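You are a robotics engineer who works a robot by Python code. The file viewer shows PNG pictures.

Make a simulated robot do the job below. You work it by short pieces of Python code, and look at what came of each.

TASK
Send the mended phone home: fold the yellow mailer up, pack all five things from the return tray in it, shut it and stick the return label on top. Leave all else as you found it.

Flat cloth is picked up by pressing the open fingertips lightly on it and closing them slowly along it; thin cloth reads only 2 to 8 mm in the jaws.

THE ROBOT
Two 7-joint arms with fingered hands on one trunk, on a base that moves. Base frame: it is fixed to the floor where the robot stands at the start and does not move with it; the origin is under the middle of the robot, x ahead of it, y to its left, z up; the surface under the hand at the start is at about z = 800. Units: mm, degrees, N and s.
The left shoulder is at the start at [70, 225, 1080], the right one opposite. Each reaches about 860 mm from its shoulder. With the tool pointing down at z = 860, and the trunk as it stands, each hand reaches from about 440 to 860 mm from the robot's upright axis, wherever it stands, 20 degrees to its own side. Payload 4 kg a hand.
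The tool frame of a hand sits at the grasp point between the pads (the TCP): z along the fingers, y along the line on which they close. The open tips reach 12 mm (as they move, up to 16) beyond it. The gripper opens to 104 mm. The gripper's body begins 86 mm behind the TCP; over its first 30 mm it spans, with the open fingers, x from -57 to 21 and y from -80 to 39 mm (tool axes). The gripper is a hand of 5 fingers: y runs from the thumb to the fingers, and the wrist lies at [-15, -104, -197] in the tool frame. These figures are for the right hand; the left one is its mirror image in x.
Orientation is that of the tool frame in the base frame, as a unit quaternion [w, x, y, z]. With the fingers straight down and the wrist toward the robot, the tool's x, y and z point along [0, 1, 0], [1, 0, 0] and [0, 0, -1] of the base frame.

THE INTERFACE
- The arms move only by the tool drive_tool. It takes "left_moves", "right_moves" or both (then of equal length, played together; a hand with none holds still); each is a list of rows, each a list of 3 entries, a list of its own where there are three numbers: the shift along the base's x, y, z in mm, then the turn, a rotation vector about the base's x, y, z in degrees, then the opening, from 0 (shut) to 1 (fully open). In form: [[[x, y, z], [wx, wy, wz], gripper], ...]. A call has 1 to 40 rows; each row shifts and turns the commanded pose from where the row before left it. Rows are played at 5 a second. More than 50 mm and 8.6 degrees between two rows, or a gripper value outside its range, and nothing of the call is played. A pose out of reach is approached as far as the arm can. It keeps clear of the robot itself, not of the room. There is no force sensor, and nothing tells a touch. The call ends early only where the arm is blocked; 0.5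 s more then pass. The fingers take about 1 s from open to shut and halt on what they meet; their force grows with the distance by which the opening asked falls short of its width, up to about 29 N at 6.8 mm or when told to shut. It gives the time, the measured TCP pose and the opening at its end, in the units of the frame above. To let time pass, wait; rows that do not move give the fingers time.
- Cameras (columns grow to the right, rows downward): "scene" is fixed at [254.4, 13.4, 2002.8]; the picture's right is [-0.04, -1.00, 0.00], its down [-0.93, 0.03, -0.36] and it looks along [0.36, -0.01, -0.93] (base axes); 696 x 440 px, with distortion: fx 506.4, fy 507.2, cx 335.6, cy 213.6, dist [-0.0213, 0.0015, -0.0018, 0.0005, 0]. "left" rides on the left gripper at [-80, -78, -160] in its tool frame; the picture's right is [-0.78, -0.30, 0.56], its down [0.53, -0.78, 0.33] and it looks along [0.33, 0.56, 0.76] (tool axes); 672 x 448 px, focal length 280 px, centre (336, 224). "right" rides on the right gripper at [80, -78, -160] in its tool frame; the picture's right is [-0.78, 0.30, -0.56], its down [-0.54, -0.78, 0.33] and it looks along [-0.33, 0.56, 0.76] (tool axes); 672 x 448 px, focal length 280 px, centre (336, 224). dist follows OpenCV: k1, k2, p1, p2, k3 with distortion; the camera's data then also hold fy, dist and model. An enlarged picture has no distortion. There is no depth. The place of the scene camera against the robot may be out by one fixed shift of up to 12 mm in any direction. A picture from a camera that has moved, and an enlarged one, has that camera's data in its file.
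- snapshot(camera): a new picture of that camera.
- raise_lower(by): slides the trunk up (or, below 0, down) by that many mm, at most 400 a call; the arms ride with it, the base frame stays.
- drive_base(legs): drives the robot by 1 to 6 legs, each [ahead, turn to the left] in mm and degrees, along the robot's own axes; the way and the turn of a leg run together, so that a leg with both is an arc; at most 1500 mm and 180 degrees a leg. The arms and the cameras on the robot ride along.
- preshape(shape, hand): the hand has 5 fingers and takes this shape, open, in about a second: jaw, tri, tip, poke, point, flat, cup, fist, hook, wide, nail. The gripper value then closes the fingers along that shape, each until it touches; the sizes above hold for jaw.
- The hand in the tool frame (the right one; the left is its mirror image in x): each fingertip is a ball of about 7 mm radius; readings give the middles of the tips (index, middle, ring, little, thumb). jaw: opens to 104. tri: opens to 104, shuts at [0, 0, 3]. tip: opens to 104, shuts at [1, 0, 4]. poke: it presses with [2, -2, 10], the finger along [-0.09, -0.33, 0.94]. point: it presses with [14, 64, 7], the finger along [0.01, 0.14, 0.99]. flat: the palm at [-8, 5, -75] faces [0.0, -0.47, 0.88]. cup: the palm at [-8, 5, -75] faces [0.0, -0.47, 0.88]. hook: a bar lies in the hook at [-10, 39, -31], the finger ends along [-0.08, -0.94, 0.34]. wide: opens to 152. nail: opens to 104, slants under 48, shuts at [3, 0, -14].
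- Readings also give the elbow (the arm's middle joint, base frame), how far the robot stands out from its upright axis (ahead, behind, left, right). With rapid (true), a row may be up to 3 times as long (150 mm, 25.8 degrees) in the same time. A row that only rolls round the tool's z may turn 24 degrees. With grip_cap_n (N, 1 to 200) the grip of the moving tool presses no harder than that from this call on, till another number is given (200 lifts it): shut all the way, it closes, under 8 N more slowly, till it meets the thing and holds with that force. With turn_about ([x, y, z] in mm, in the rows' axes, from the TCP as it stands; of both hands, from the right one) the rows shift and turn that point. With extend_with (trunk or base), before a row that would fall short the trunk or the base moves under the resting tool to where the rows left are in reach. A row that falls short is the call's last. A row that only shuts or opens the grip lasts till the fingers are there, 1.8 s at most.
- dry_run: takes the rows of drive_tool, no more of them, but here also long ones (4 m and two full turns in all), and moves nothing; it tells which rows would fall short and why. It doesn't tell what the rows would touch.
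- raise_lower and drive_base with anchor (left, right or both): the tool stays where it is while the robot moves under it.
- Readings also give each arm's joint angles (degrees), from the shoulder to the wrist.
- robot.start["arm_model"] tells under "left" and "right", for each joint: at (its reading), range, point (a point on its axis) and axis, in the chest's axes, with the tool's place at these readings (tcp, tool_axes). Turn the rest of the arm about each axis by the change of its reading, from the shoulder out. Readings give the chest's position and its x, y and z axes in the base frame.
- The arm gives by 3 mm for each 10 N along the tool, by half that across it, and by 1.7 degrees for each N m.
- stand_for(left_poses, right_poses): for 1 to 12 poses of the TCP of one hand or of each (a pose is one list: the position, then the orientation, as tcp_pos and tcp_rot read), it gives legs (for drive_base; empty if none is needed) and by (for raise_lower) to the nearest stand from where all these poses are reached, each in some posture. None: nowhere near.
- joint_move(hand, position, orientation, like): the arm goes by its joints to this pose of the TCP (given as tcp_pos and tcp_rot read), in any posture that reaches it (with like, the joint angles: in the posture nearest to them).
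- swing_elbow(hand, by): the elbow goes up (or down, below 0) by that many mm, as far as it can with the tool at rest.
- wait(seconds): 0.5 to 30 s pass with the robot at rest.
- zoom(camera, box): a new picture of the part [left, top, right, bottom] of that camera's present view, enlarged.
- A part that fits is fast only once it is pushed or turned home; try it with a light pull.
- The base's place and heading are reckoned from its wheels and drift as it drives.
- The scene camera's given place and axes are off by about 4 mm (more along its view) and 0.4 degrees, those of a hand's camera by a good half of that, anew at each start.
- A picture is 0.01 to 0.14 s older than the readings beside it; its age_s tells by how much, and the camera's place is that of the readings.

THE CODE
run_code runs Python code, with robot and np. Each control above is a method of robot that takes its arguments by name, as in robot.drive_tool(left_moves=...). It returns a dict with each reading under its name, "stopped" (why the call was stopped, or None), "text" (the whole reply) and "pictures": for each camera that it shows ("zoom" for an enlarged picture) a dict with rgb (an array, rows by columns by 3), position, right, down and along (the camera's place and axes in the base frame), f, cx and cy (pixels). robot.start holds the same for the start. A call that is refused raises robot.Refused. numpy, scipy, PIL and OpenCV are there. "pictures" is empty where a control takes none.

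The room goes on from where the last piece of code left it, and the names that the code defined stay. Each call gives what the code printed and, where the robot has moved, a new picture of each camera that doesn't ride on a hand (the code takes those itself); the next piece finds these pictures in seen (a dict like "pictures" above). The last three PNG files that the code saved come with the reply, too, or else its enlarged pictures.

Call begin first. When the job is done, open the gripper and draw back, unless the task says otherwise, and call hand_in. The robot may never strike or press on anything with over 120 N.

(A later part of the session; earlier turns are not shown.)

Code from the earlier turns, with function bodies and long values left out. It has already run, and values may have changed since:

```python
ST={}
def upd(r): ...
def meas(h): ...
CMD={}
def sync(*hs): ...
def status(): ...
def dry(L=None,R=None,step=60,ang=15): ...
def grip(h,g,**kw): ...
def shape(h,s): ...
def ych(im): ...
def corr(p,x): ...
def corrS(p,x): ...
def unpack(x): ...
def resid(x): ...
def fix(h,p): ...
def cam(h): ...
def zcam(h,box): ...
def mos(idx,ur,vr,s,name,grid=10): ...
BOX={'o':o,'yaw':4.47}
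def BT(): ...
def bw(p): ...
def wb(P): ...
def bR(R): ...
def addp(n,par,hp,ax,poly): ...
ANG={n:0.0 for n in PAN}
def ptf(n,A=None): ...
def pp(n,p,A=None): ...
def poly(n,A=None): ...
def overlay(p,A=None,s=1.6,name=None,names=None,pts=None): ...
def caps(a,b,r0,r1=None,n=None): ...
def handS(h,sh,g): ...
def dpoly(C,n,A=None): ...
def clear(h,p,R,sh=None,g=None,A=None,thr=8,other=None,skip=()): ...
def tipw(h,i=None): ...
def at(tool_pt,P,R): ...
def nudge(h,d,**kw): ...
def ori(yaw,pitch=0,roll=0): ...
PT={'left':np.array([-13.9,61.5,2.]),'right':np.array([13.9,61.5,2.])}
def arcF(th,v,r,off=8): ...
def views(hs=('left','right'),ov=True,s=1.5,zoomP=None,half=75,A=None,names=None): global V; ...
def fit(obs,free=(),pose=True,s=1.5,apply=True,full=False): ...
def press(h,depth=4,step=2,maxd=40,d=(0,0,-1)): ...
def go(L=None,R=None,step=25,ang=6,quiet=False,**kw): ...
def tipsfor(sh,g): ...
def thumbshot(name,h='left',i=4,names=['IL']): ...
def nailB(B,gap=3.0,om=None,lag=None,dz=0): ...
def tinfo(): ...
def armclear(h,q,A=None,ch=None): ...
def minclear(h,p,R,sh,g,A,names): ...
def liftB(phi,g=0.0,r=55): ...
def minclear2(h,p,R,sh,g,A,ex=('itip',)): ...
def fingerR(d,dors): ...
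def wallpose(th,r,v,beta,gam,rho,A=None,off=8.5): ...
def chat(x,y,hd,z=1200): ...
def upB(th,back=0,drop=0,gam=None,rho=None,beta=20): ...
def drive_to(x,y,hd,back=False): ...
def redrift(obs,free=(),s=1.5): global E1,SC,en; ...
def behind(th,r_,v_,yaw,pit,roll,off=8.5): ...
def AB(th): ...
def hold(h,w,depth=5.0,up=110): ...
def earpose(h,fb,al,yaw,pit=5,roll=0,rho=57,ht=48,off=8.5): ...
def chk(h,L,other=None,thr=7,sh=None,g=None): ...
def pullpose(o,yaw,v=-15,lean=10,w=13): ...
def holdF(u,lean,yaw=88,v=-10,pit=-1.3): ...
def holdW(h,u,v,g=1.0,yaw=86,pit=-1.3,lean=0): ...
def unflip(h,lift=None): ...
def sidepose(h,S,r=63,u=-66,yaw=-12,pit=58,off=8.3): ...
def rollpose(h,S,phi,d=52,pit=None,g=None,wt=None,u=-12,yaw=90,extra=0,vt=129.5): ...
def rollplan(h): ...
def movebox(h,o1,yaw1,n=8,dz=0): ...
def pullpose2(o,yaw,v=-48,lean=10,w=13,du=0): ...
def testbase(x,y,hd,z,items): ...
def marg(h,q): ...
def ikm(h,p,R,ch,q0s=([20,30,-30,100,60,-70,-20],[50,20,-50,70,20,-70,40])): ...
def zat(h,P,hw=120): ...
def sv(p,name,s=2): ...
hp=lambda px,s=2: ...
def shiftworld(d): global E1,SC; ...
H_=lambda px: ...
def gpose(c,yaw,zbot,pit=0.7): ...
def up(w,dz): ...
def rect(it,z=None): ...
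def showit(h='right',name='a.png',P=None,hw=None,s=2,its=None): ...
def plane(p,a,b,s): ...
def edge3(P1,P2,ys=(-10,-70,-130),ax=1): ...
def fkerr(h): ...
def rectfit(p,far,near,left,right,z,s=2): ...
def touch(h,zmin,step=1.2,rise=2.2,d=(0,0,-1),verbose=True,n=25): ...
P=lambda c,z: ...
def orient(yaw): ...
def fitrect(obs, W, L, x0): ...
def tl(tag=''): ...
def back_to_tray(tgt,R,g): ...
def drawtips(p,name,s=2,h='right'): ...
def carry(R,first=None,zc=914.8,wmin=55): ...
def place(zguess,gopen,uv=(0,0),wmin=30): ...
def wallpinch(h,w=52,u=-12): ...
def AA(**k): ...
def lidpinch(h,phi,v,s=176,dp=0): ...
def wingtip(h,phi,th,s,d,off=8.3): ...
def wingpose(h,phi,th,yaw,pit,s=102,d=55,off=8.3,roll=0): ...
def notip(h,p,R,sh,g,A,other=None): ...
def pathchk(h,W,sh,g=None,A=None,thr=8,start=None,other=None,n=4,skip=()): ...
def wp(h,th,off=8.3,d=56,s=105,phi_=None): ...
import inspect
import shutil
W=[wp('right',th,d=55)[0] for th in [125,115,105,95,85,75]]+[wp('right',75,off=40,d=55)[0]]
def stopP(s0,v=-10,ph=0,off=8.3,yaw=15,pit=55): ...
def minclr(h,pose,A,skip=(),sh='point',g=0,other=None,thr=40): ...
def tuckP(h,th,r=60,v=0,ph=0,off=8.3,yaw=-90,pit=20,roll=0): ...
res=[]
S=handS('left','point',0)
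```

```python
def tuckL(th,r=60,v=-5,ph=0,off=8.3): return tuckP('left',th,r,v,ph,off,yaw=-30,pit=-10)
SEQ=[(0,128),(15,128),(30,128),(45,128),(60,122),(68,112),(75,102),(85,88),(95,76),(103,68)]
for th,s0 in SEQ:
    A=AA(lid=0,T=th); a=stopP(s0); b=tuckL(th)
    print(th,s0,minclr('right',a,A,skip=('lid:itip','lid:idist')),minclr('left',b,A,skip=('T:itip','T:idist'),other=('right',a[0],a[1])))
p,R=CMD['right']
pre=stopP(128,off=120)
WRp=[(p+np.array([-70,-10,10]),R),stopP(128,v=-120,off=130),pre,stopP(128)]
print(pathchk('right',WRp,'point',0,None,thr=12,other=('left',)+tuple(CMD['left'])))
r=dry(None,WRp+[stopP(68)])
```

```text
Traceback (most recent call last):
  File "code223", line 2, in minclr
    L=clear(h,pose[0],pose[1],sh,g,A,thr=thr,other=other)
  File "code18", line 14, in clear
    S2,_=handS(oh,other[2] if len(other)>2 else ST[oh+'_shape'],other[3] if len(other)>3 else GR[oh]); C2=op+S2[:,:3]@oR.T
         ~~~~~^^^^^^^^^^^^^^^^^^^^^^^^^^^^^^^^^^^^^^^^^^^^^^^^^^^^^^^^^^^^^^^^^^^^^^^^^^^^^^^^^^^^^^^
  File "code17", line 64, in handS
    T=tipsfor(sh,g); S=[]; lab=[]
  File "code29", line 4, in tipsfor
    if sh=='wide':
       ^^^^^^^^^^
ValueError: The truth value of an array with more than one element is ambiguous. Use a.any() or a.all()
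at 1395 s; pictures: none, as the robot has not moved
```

```python
for th,s0 in SEQ:
    A=AA(lid=0,T=th); a=stopP(s0); b=tuckL(th)
    print(th,s0,minclr('right',a,A,skip=('lid:itip','lid:idist')),minclr('left',b,A,skip=('T:itip','T:idist'),other=(a[0],a[1],'point',0)))
p,R=CMD['right']
pre=stopP(128,off=120)
WRp=[(p+np.array([-70,-10,10]),R),stopP(128,v=-120,off=130),pre,stopP(128)]
print(pathchk('right',WRp,'point',0,None,thr=12,other=(CMD['left'][0],CMD['left'][1],'jaw',0)))
r=dry(None,WRp+[stopP(68)])
```

```text
0 128 (15.0, 'WR:lcurl 15') (13.0, 'T:mcurl 13')
15 128 (15.0, 'WR:lcurl 15') (15.0, 'T:mcurl 15')
30 128 (15.0, 'WR:lcurl 15') (17.0, 'T:ttip 17')
45 128 (15.0, 'WR:lcurl 15') (21.0, 'T:ttip 21')
60 122 (14.0, 'WR:lcurl 14') (24.0, 'T:ttip 24')
68 112 (13.0, 'WR:lcurl 13') (27.0, 'T:ttip 27')
75 102 (13.0, 'WR:lcurl 13') (29.0, 'T:ttip 29')
85 88 (13.0, 'WR:lcurl 13') (31.0, 'T:ttip 31')
95 76 (13.0, 'WR:lcurl 13') (34.0, 'T:ttip 34')
103 68 (13.0, 'F:wrist 13') (35.0, 'T:iprox 35')
3 1.0 [658. 381. 960.] ['lid:itip 9']
[(3, np.float64(1.0), ['lid:itip 9'])]
13 right hand would fall short: row 9, 10, 11, 12, 13 (row 9: the arm would meet the robot's body; short by 37.0 mm and 0.0 degrees; another posture of the arm reaches the last pose; with extend_with the robot looks for a place from which the rows are in reach)
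right fingertips at the last pose, as now bent (base frame): [[692.0, 398.0, 953.0], [608.0, 367.0, 927.0], [604.0, 351.0, 929.0], [601.0, 339.0, 931.0], [652.0, 398.0, 942.0]]
at 1395 s; pictures: scene
```

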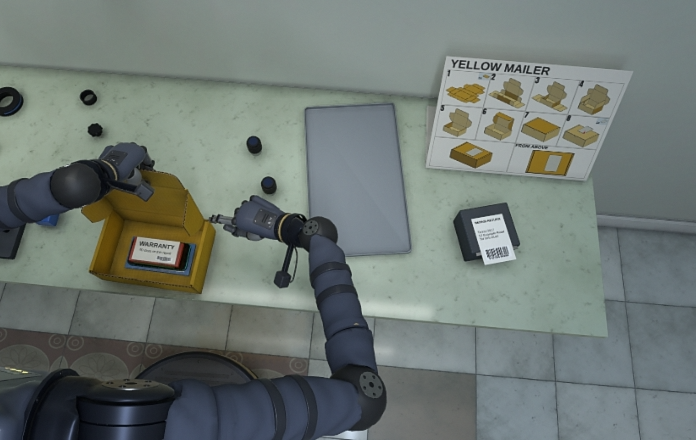

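```python
nudge('left',[0,0,2.5])
W=[lidpinch('left',f,-30,s=178,dp=5) for f in (-7,-10)]
go(L=W,step=5,ang=2,quiet=True)
grip('left',0.45,grip_cap_n=200)
p,R=CMD['left']
go(L=[(p-R[:,2]*100,R)],step=15)
p,R=CMD['right']
go(R=[(p+np.array([-10,-30,30]),R)])
r=robot.drive_base(legs=[[-130,0]]); upd(r); sync(); status()
ANG['lid']=-12
views(['left','right'])
```

```text
left p [ 709.8  374.7 1057.6] err [-1.5 -0.3 -1. ] rot err [ 0.   0.5 -0.4] w 0.0 jaw q [ 51.5  11.  -69.5  98.8  18.5 -89.6  64.7] elb [ 553.   712.9 1188.4]
right p [628.  196.2 964.6] err [0.7 0.  1.1] rot err [ 0.4 -0.1  0.3] w 95.9 point q [ 11.7  54.4 -33.2  88.8 123.1 -48.5 -88.8] elb [ 265.2  -15.3 1189.6]
t 1395.3 stopped None base [195.1, 481.6, -6.1] chest [193.9, 479.6, 1385.6]
left p [ 734.9  369.4 1156.4] err [-2.5 -0.5 -0.1] rot err [-0.4 -0.  -0. ] w 45.8 jaw q [ 66.3   7.9 -65.4  93.5  35.5 -98.3  64.2] elb [ 595.5  688.8 1262. ]
right p [627.7 196.1 964.9] err [ 0.4 -0.1  1.4] rot err [ 0.3 -0.2  0.2] w 95.9 point q [ 11.7  54.4 -33.2  88.9 123.1 -48.5 -88.7] elb [ 266.7  -22.1 1190.3]
t 1399.9 stopped None base [195.1, 481.6, -6.0] chest [193.5, 479.7, 1385.1]
left p [ 734.8  369.4 1156.2] err [-2.6 -0.5 -0.3] rot err [-0.4 -0.   0.1] w 45.8 jaw q [ 66.2   7.9 -65.3  93.5  35.5 -98.2  64.2] elb [ 591.7  688.9 1261.1]
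right p [615.1 167.1 994.9] err [-2.2  0.9  1.4] rot err [ 0.3 -0.2  0.2] w 95.9 point q [  9.7  60.5 -30.3  91.5 128.1 -50.4 -89.4] elb [ 253.3  -37.9 1218.5]
t 1400.7 stopped None base [195.1, 481.6, -6.0] chest [193.4, 478.8, 1384.9]
left p [ 607.3  385.5 1157.4] err [0. 0. 0.] rot err [0. 0. 0.] w 45.8 jaw q [ 66.3   7.8 -65.3  93.3  35.4 -98.2  64.2] elb [ 462.3  702.8 1261.3]
right p [487.3 181.4 993. ] err [0. 0. 0.] rot err [0. 0. 0.] w 95.9 point q [  9.7  60.5 -30.3  91.4 128.1 -50.4 -89.5] elb [ 126.8  -23.  1217.9]
t 1402.5 stopped None base [63.3, 491.4, -6.5] chest [65.1, 493.3, 1385.0]
at 1403 s; pictures: scene, left.png, right.png, scene.png
```

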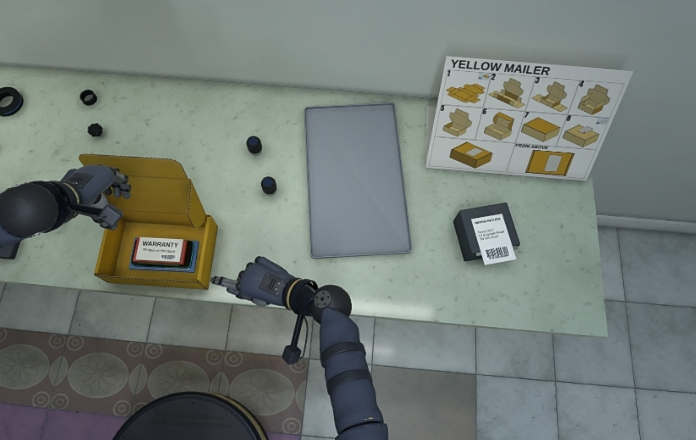

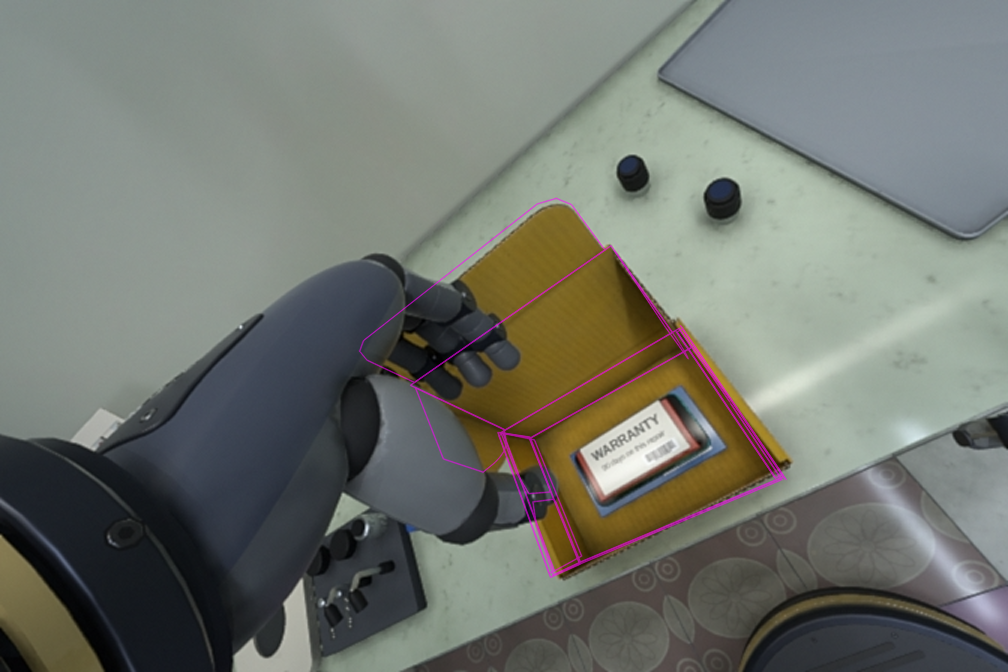

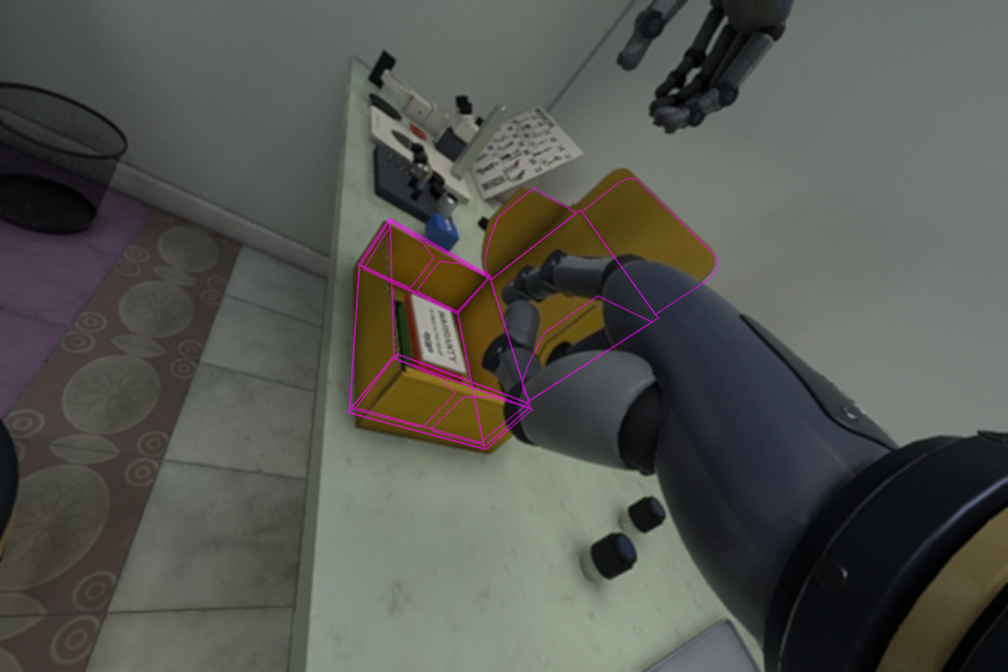

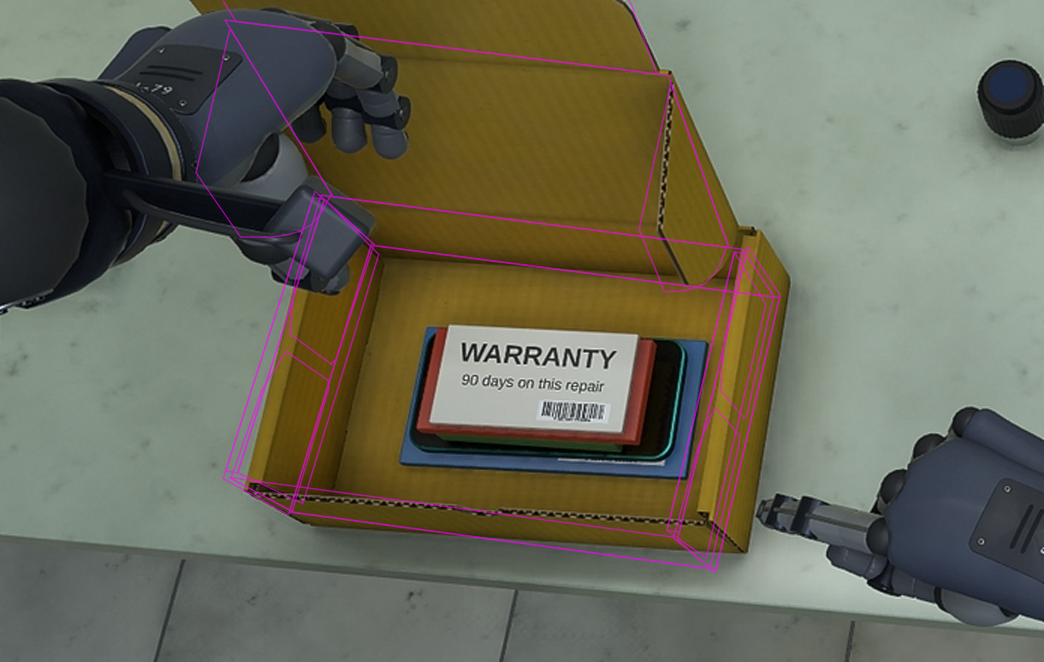

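```python
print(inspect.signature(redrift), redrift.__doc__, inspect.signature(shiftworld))
shape('left','point')
RL=ori(-30,-10)
go(L=[(np.array([640,560,1130.]),RL)],R=[(np.array([470,260,1010.]),ori(25,40))])
views(['left','right'],ov=False)
```

```text
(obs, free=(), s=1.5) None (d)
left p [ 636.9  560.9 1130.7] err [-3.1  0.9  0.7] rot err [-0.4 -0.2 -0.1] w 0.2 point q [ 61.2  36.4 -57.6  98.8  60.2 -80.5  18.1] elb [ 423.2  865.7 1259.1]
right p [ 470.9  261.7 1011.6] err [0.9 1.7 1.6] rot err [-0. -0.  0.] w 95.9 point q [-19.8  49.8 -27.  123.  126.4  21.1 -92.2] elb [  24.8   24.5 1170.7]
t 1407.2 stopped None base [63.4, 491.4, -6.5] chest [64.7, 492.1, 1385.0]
at 1407 s; pictures: scene, left.png, right.png, scene.png
```

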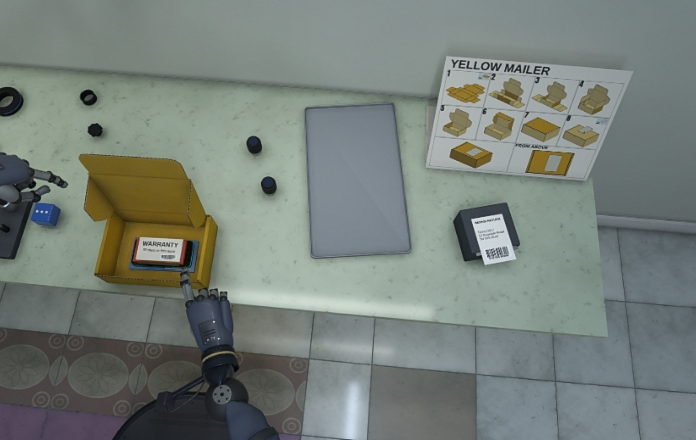

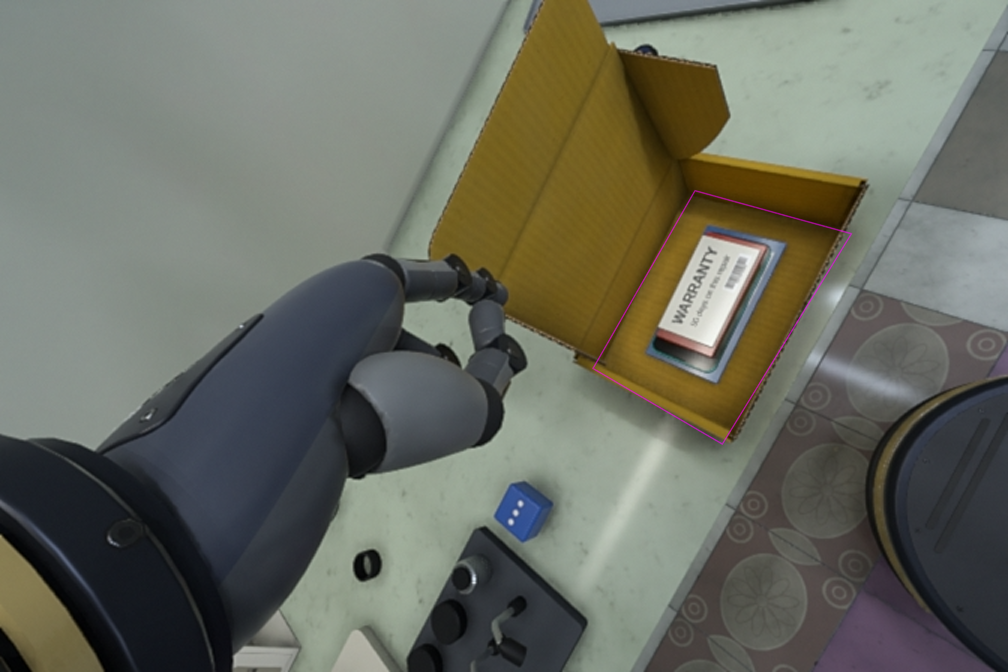

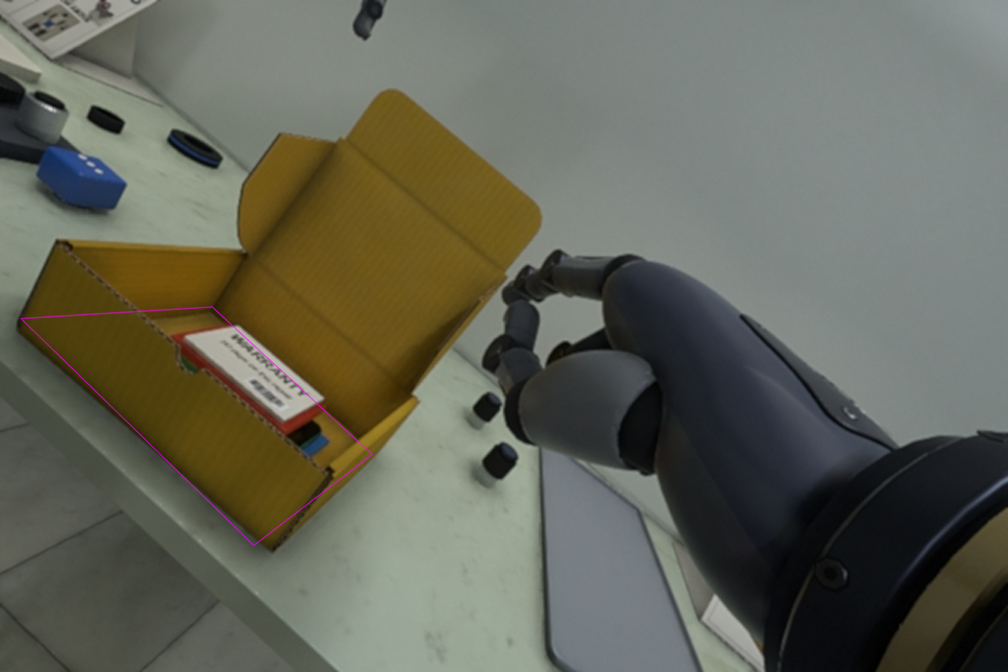

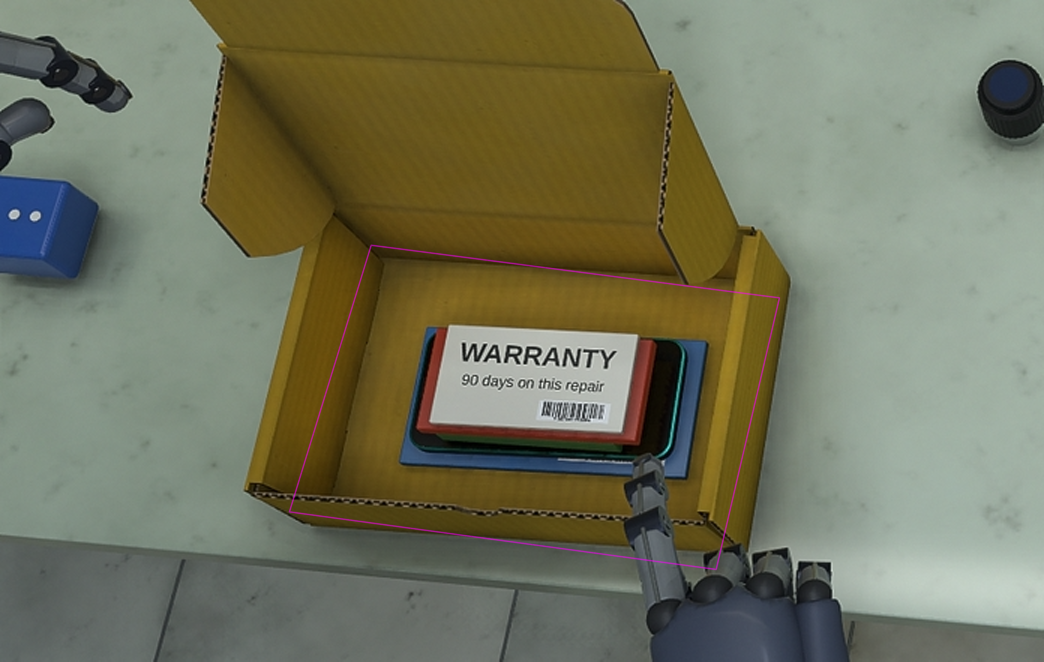

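```python
oS=[(V['scene'],'F',(-158.5,117.5),(252,487)),(V['scene'],'F',(-158.5,-117.5),(708,521)),(V['scene'],'WR',(283,-180),(659,228)),(V['scene'],'WR',(226,-180),(686,283)),(V['scene'],'lid',(312.5,-110),(670,71)),(V['scene'],'lid',(312.5,110),(220,45)),
(V['scene'],'WL',(226,180),(247,256)),(V['scene'],'WL',(283,180),(204,204)),(V['scene'],'SR',(-81,-120.3),(746,551)),(V['scene'],'SR',(81,-120.3),(790,278)),(V['scene'],'SL',(-81,120.3),(308,525))]
oH=[(V['left'],'WR',(283,-180),(715,66)),(V['left'],'WR',(226,-180),(729,116)),(V['left'],'lid',(312.5,-110),(611,43)),(V['left'],'F',(-158.5,-117.5),(865,182)),(V['left'],'F',(-158.5,117.5),(730,439)),(V['left'],'B',(158,117.5),(577,355)),
(V['right'],'SR',(-81,-120.3),(273,549)),(V['right'],'SL',(-81,120.3),(18,327)),(V['right'],'F',(-158.5,117.5),(61,243)),(V['right'],'F',(-158.5,-117.5),(328,476)),(V['right'],'WL',(283,180),(280,134)),(V['right'],'WL',(226,180),(243,181)),(V['right'],'lid',(312.5,110),(341,139)),(V['right'],'lid',(312.5,-110),(507,275))]
fit(oS,free=('lid','WL','WR'))
oSbox=BOX['o'].copy(),BOX['yaw']
fit(oH,free=('lid','WL','WR'))
print(BOX['o']-oSbox[0],BOX['yaw']-oSbox[1])
print([ (j['range']) for j in robot.start['arm_model']['right']['joints']] if 'joints' in robot.start['arm_model']['right'] else robot.start['arm_model']['right'])
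```

```text
box [628.  411.  802.8] -6.28 shift [ 2.  -9.4  3.9] {'lid': np.float64(-8.3), 'WL': np.float64(90.7), 'WR': np.float64(88.8)} res [1.1, 2.6, 0.4, 0.8, 0.5, 0.7, 1.3, 2.1, 1.5, 1.1, 1.9]
box [625.9 414.1 802.8] -6.82 shift [-2.1  3.1 -0.5] {'lid': np.float64(-8.9), 'WL': np.float64(89.4), 'WR': np.float64(89.8)} res [1.5, 1.4, 1.1, 1.0, 3.1, 3.0, 0.9, 1.6, 1.6, 3.8, 4.3, 1.3, 1.3, 1.4]
[-2.1  3.1  0. ] -0.5361120122733993
{'at': [85.52, 46.76, -49.46, 122.78, -109.69, 110.28, -117.49], 'range': [[-66.0, 170.0], [-23.0, 147.0], [-147.0, 147.0], [2.0, 144.0], [-164.0, 164.0], [-115.0, 115.0], [-172.0, 172.0]], 'point': [[69.8, -155.0, 0.1], [69.8, -225.0, 0.1], [137.4, -297.1, -5.2], [307.2, -455.0, -5.5], [338.8, -379.1, 53.5], [367.7, -203.6, 166.8], [400.8, -203.6, 122.9]], 'axis': [[0.0, -1.0, 0.0], [-0.078, 0.0, -0.997], [0.683, -0.7285, -0.0534], [-0.4128, -0.4452, 0.7946], [0.1368, 0.8322, 0.5374], [-0.7088, 0.4612, -0.5337], [0.6017, 0.0004, -0.7987]], 'slides': [False, False, False, False, False, False, False], 'tcp': [472.1, -188.6, -30.5], 'tool_axes': [[-0.0006, 1.0, 0.0], [1.0, 0.0006, -0.0002], [-0.0002, 0.0, -1.0]]}
at 1407 s; pictures: none, as the robot has not moved
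```

```python
BOX['o']=oSbox[0].copy(); BOX['yaw']=oSbox[1]
redrift(oH,free=('lid','WL','WR'))
print(BOX)
WRp=[stopP(128,off=120),stopP(128,off=30),stopP(128)]
print(pathchk('right',WRp,'point',0,None,thr=12,other=(CMD['left'][0],CMD['left'][1],'point',0)))
r=dry(None,WRp+[stopP(68)])
phi=ANG['lid']
b=tuckL(0,ph=phi,off=22)
WLp=[(b[0]+np.array([0,60,70]),b[1]),(b[0]+np.array([0,0,70]),b[1]),b]
print(pathchk('left',WLp,'point',0,None,thr=12))
r=dry(WLp+[tuckL(t) for t in (0,30,60,85,103)],None)
q=ST['right_joints'] if 'right_joints' in ST else None
print([k for k in ST])
```

```text
box [625.9 414.1 802.8] -6.82 shift [-2.1  3.1 -0.5] {'lid': np.float64(-8.9), 'WL': np.float64(89.4), 'WR': np.float64(89.8)} res [1.5, 1.4, 1.1, 1.0, 3.1, 3.0, 0.9, 1.6, 1.6, 3.8, 4.3, 1.3, 1.3, 1.4]
{'o': array([625.9, 414.1, 802.8]), 'yaw': np.float64(-6.818057453281877)}
[]
8 every row is in reach
right fingertips at the last pose, as now bent (base frame): [[694.0, 395.0, 953.0], [611.0, 359.0, 928.0], [608.0, 344.0, 930.0], [606.0, 331.0, 933.0], [654.0, 393.0, 942.0]]
2 0.75 [ 718.  441. 1118.] ['T:idist 12', 'T:itip 12']
2 1.0 [ 718.  441. 1101.] ['T:idist 10', 'T:mcurl 11', 'T:thumb 8', 'T:ttip 7']
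[(2, np.float64(0.75), ['T:idist 12', 'T:itip 12']), (2, np.float64(1.0), ['T:idist 10', 'T:mcurl 11', 'T:thumb 8', 'T:ttip 7'])]
10 every row is in reach
left fingertips at the last pose, as now bent (base frame): [[643.0, 407.0, 1030.0], [610.0, 461.0, 1100.0], [617.0, 474.0, 1104.0], [625.0, 484.0, 1109.0], [619.0, 420.0, 1062.0]]
['stopped', 't', 'left_tcp_pos', 'left_tcp_rot', 'left_width', 'left_shape', 'left_fingertips', 'left_joint angles', 'left_elbow', 'right_tcp_pos', 'right_tcp_rot', 'right_width', 'right_shape', 'right_fingertips', 'right_joint angles', 'right_elbow', 'trunk travel left (down, up)', 'robot x, y, heading', 'stands out', 'chest position', 'chest axes', 'arm_model', "left joints allow a turn about the tool's z of", "right joints allow a turn about the tool's z of", 'left hand out of reach, approached as far as the arm can', 'left_joint angles_0', 'right hand out of reach, approached as far as the arm can']
at 1407 s; pictures: scene
```

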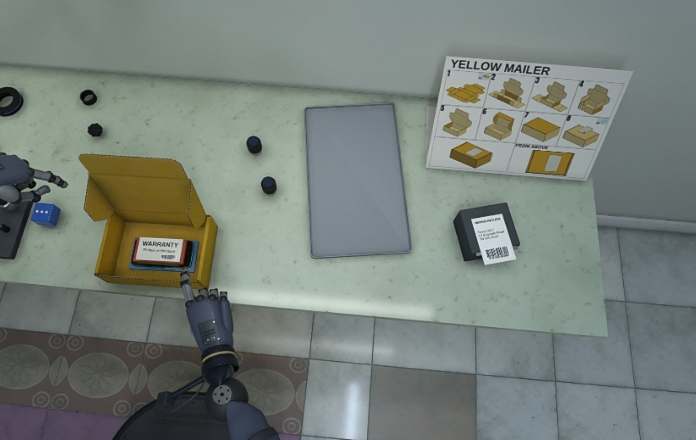

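```python
go(R=WRp,step=15)
go(L=WLp,step=15)
views(['left','right'])
```

```text
left p [ 637.2  561.3 1130.4] err [-2.8  1.3  0.4] rot err [-0.4 -0.2 -0.1] w 0.2 point q [ 61.2  36.4 -57.6  98.9  60.2 -80.6  18.2] elb [ 423.2  865.7 1259.1]
right p [659.7 376.9 961.3] err [-0.9  0.2  1. ] rot err [-0.  -0.1 -0.2] w 95.9 point q [  9.8  12.6 -38.2  78.6  74.1  23.7 -56.5] elb [ 174.1  197.3 1065.9]
t 1411.4 stopped None base [63.4, 491.4, -6.5] chest [65.2, 493.4, 1384.0]
left p [ 716.2  441.5 1099.9] err [-1.6  0.2 -1. ] rot err [-0.  -0.2 -0.3] w 0.2 point q [ 67.7  11.8 -62.9  65.9  53.2 -73.6  15.7] elb [ 467.2  728.4 1265.9]
right p [659.6 376.8 961.5] err [-1.   0.1  1.2] rot err [-0.1 -0.1 -0.3] w 95.9 point q [  9.8  12.6 -38.3  78.5  74.   23.8 -56.3] elb [ 174.1  197.3 1065.9]
t 1415.1 stopped None base [63.4, 491.4, -6.5] chest [66.0, 494.2, 1384.5]
at 1415 s; pictures: scene, left.png, right.png, scene.png
```

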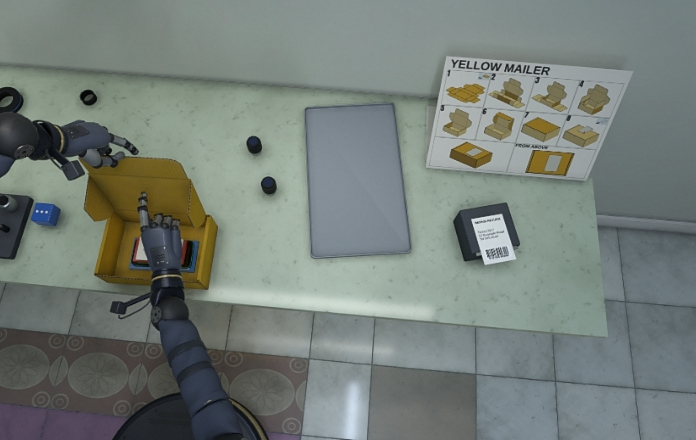

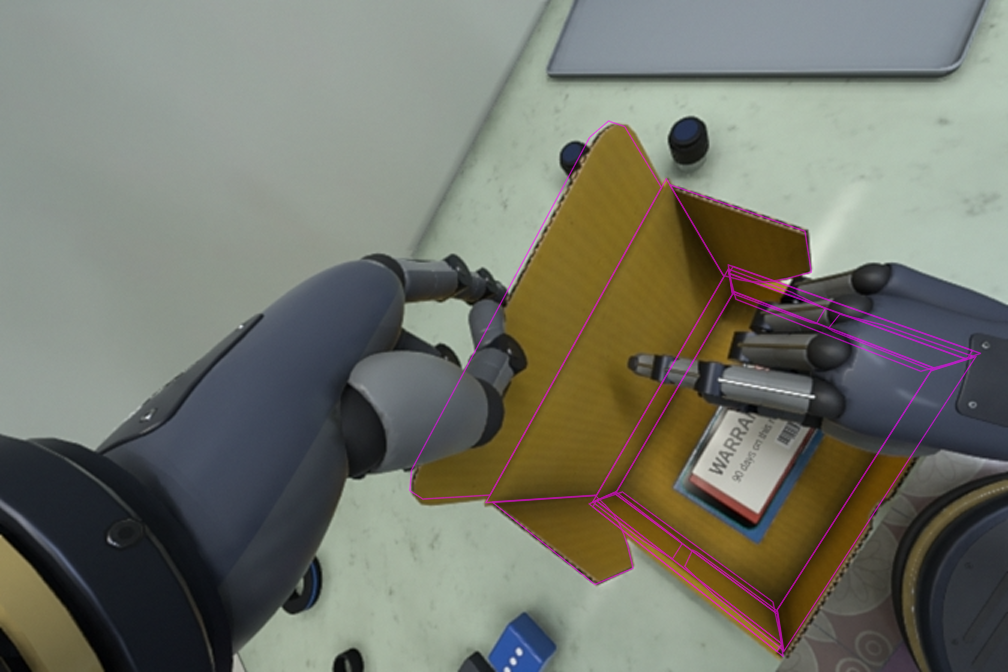

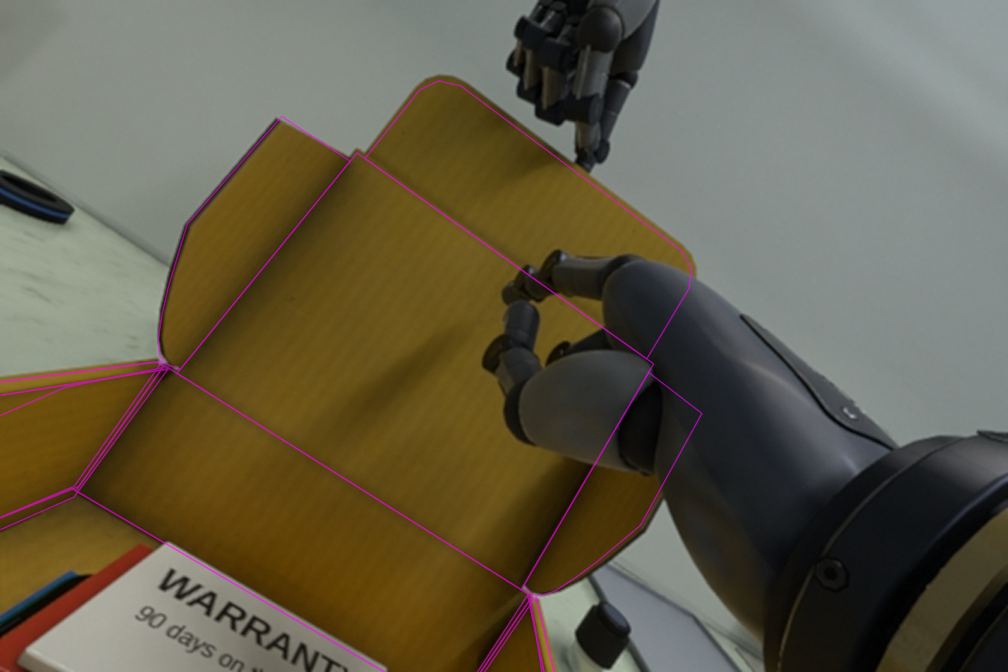

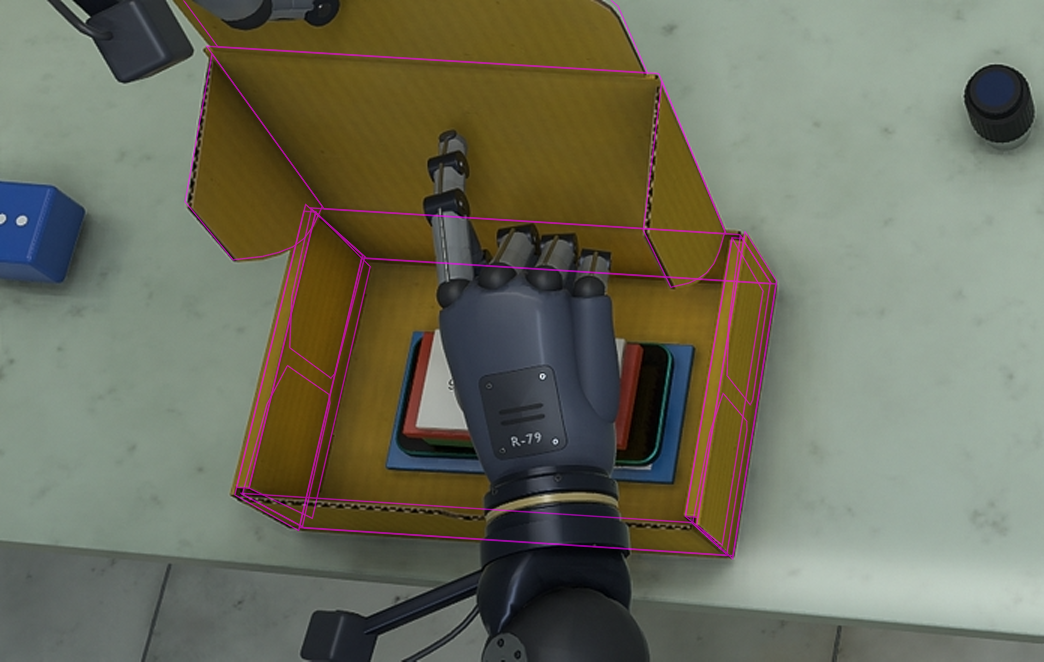

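```python
W=[tuckL(0,ph=-8,r=58),tuckL(0,ph=-4,r=58)]+[tuckL(t,r=58) for t in (0,10,20,35)]
go(L=W,step=6,ang=3)
ANG['lid']=0;ANG['T']=35
views(['left','right'])
```

```text
left p [ 636.2  452.5 1097.9] err [-0.8  1.5 -1.3] rot err [-0.1 -0.1  0.4] w 0.2 point q [ 62.7  20.2 -64.5  89.7  50.1 -80.3  29.7] elb [ 452.6  775.  1246.5]
right p [658.5 376.7 962.3] err [-2.1 -0.   2. ] rot err [-0.  -0.2  0. ] w 0.0 point q [  9.7  12.9 -38.7  78.8  73.7  24.1 -55.9] elb [ 172.1  192.8 1067.6]
t 1418.8 stopped None base [63.4, 491.4, -6.5] chest [64.9, 492.6, 1383.1]
at 1419 s; pictures: scene, left.png, right.png, scene.png
```

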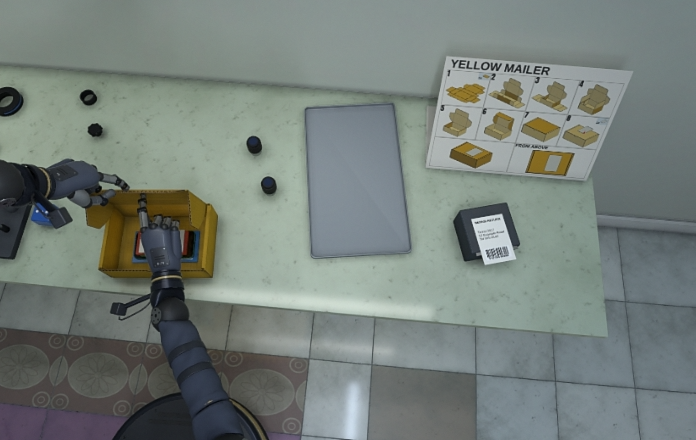

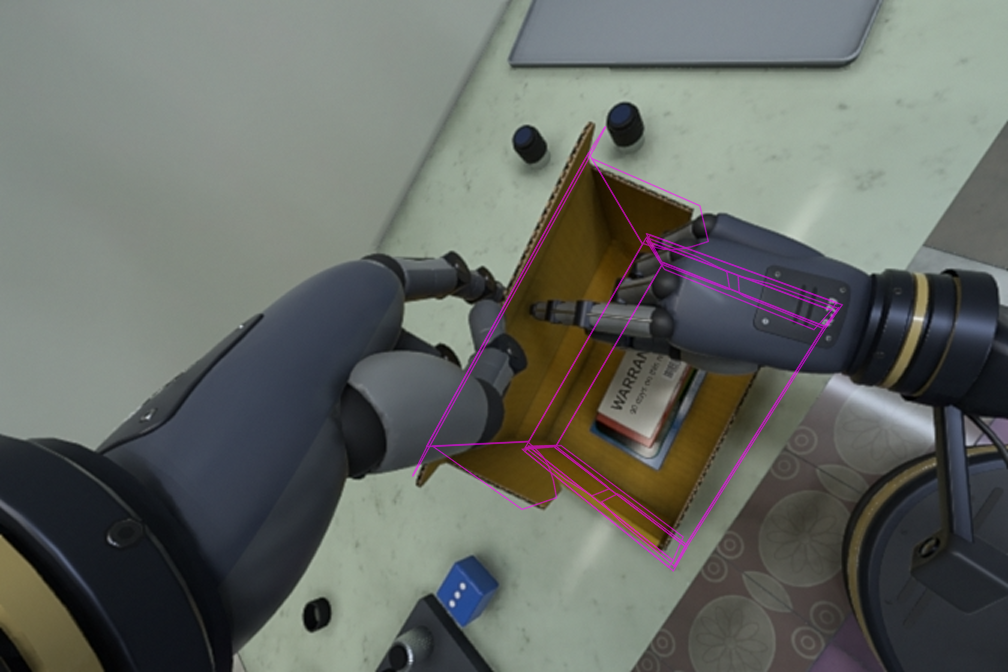

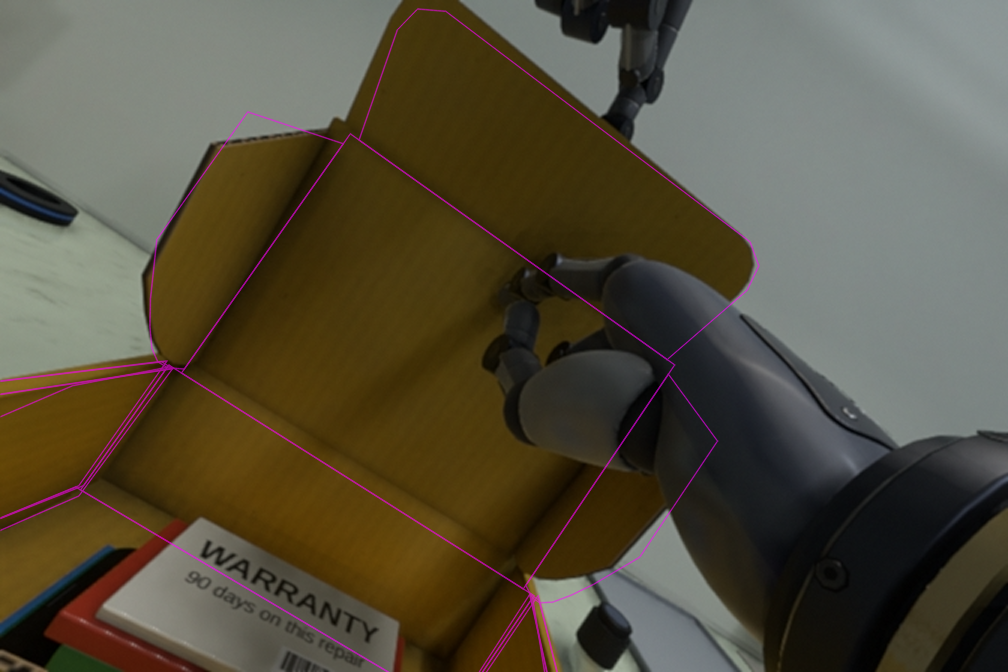

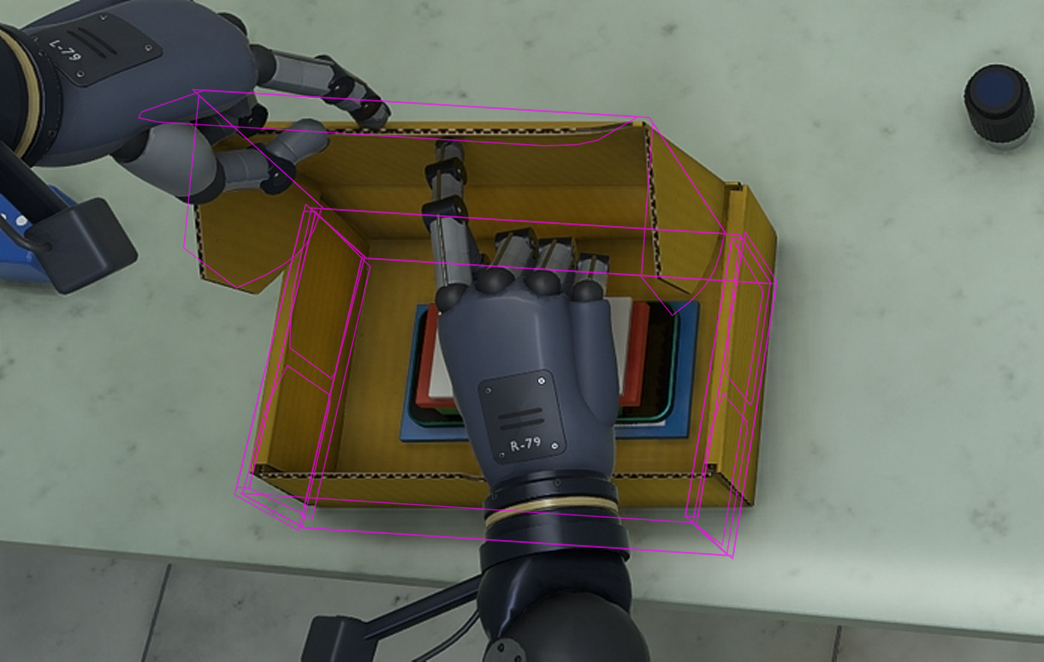

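```python
obs=[(V['scene'],'F',(-158.5,117.5),(255,471)),(V['scene'],'F',(-158.5,-117.5),(716,473)),(V['scene'],'WR',(283,-180),(658,277)),(V['scene'],'WR',(226,-180),(688,293)),(V['scene'],'lid',(312.5,-110),(644,123)),
(V['scene'],'WL',(226,180),(254,293)),(V['scene'],'WL',(283,180),(202,277)),(V['scene'],'SR',(-81,-120.3),(754,504)),(V['scene'],'SR',(81,-120.3),(777,233)),(V['scene'],'SL',(-81,120.3),(311,507)),(V['scene'],'B',(158,-117.5),(740,184)),
(V['scene'],'T',((386,-87),(386,87)),(520,131)),(V['scene'],'T',((386,-87),(386,87)),(400,132)),
(V['right'],'lid',(312.5,110),(336,120)),(V['right'],'WL',(283,180),(211,146)),(V['right'],'T',((386,-87),(386,87)),(520,50)),(V['right'],'T',((386,-87),(386,87)),(700,198)),
(V['left'],'F',(-158.5,117.5),(664,550)),(V['left'],'WL',(283,180),(543,507)),(V['left'],'WR',(283,-180),(693,208))]
fit(obs,free=('lid','T','WL','WR'))
A=AA()
def toPanel(n,Pw,A=None):
    o=pp(n,[0,0,0],A); ex=pp(n,[1,0,0],A)-o; ey=pp(n,[0,1,0],A)-o; ez=pp(n,[0,0,1],A)-o
    d=Pw-o; return np.array([d@ex,d@ey,d@ez])
def ftip(h):
    p,R=meas(h); return p+R@PT[h]
print('stop on lid',toPanel('lid',ftip('right'))-[158,0,0],'pusher on T',toPanel('T',ftip('left'))-[312.5,0,0])
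views(['left','right'])
```

```text
box [646.3 410.5 802.8] -2.96 shift [20.4 -3.5  3.9] {'lid': np.float64(10.9), 'T': np.float64(16.5), 'WL': np.float64(90.6), 'WR': np.float64(88.9)} res [2.1, 3.1, 0.5, 0.5, 0.8, 0.9, 0.3, 2.2, 0.9, 2.5, 0.7, 0.3, 0.1, 1.1, 2.5, 1.6, 1.7, 1.6, 2.1, 1.9]
stop on lid [133.9 -12.4   6.8] pusher on T [56.4 -4.3 -8.1]
at 1419 s; pictures: left.png, right.png, scene.png
```

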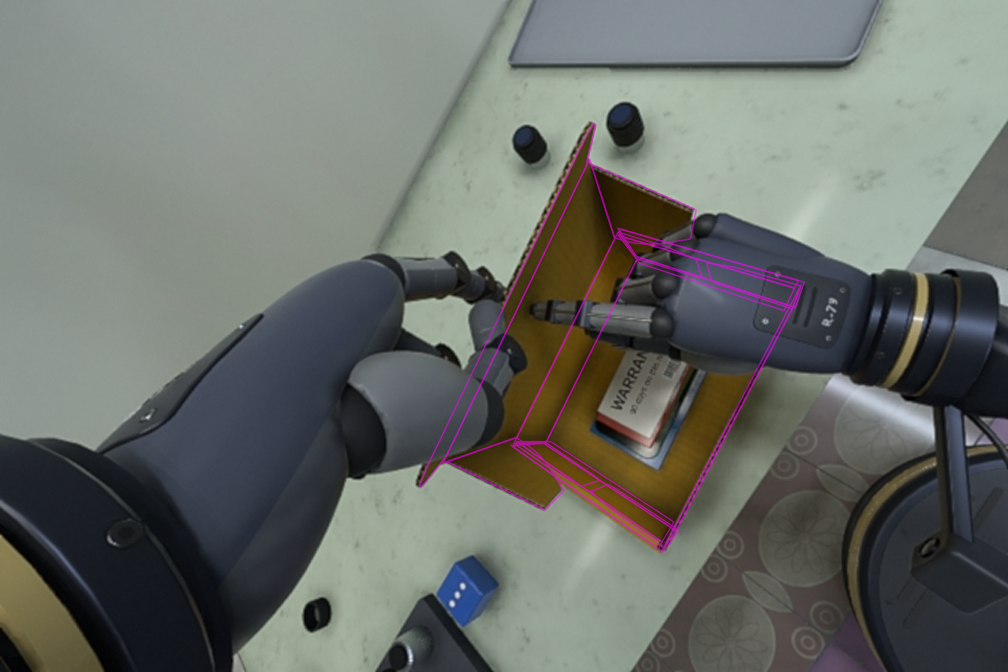

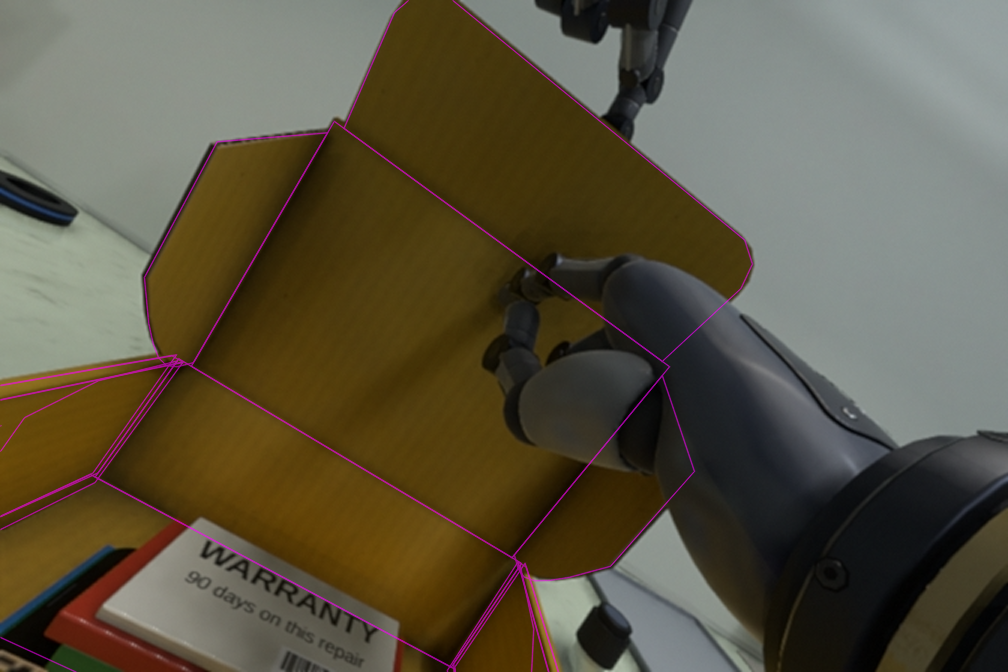

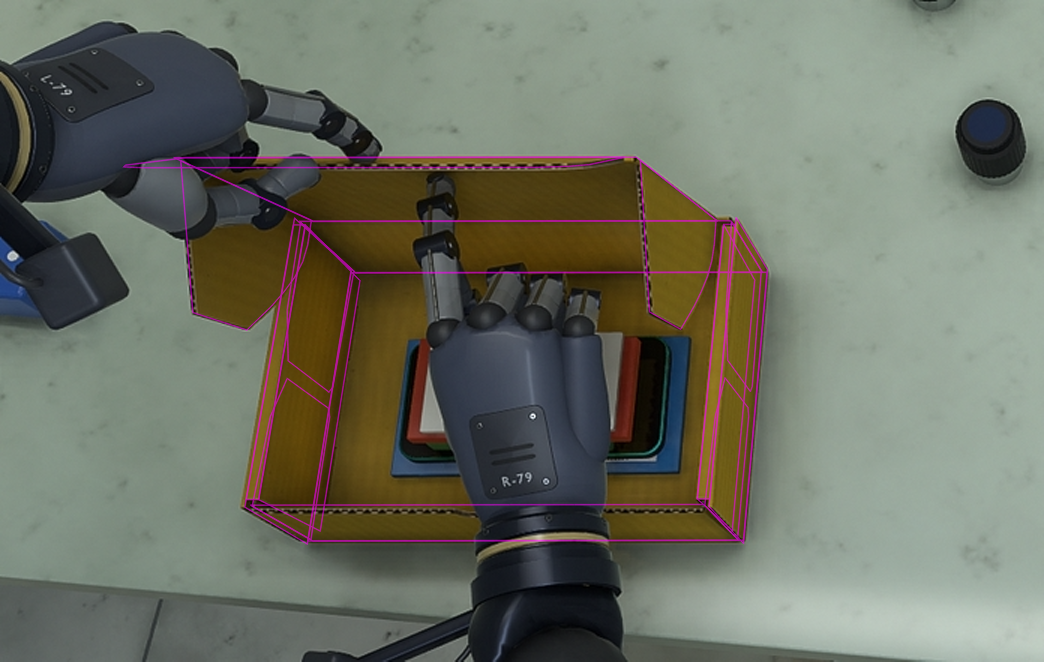

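```python
phi=ANG['lid']
for th in [20,40,55,65,75,85,95,103]:
    A=AA(T=th); b=tuckL(th,ph=phi,r=58)
    best=None
    for s0 in range(146,40,-4):
        for pit in [55,60,65,70,75,80]:
            a=stopP(s0,ph=phi,pit=pit,yaw=11)
            c=minclr('right',a,A,skip=('lid:itip','lid:idist'),thr=12)
            if c[0]>=8: best=(s0,pit,c);break
        if best: break
    print(th,best,minclr('left',b,A,skip=('T:itip','T:idist'),other=(a[0],a[1],'point',0)))
```

```text
20 (138, 55, (10.0, 'T:itip 10')) (15.0, 'T:ttip 15')
40 (138, 55, (10.0, 'T:itip 10')) (20.0, 'T:ttip 20')
55 (138, 55, (10.0, 'T:idist 10')) (12.0, 'OTHER:itip 12')
65 (138, 65, (10.0, 'T:itip 10')) (11.0, 'OTHER:itip 11')
75 (138, 75, (10.0, 'T:idist 10')) (10.0, 'OTHER:itip 10')
85 (130, 70, (8.0, 'T:idist 8')) (6.0, 'OTHER:itip 6')
95 (122, 75, (8.0, 'F:wrist 8')) (7.0, 'OTHER:itip 7')
103 (110, 70, (9.0, 'T:iprox 9')) (7.0, 'OTHER:itip 7')
at 1419 s; pictures: none, as the robot has not moved
```

```python
S1=[(17,138,58),(22,141,62),(30,141,65),(40,141,68),(50,140,70),(60,138,72)]
WL_=[tuckL(t,ph=phi,r=57) for t,s0,pit in S1]
WR_=[stopP(s0,v=-12,ph=phi,pit=pit,yaw=11,off=7) for t,s0,pit in S1]
r=dry(WL_,WR_)
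go(L=WL_,R=WR_,step=5,ang=3)
ANG['T']=60
views(['left','right'])
```

```text
6 every row is in reach
left fingertips at the last pose, as now bent (base frame): [[642.0, 406.0, 1060.0], [607.0, 458.0, 1129.0], [613.0, 472.0, 1133.0], [620.0, 481.0, 1138.0], [618.0, 417.0, 1092.0]]
right fingertips at the last pose, as now bent (base frame): [[690.0, 396.0, 1017.0], [618.0, 361.0, 970.0], [614.0, 346.0, 970.0], [611.0, 333.0, 971.0], [654.0, 393.0, 997.0]]
left p [ 599.9  451.4 1072.9] err [-1.1  0.5  2.3] rot err [-0.4 -0.5  0.4] w 95.9 point q [ 58.   21.9 -66.   97.3  44.2 -81.4  38.7] elb [ 439.9  785.3 1224.6]
right p [669.3 381.2 957.5] err [-3.9  1.7 -0.3] rot err [-0.3 -0.2  0.2] w 0.0 point q [ 19.6  11.5 -53.6  56.6  54.5  52.5 -27.2] elb [ 225.9  199.5 1081.4]
t 1422.3 stopped None base [63.4, 491.4, -6.5] chest [64.7, 492.6, 1383.1]
at 1422 s; pictures: scene, left.png, right.png, scene.png
```

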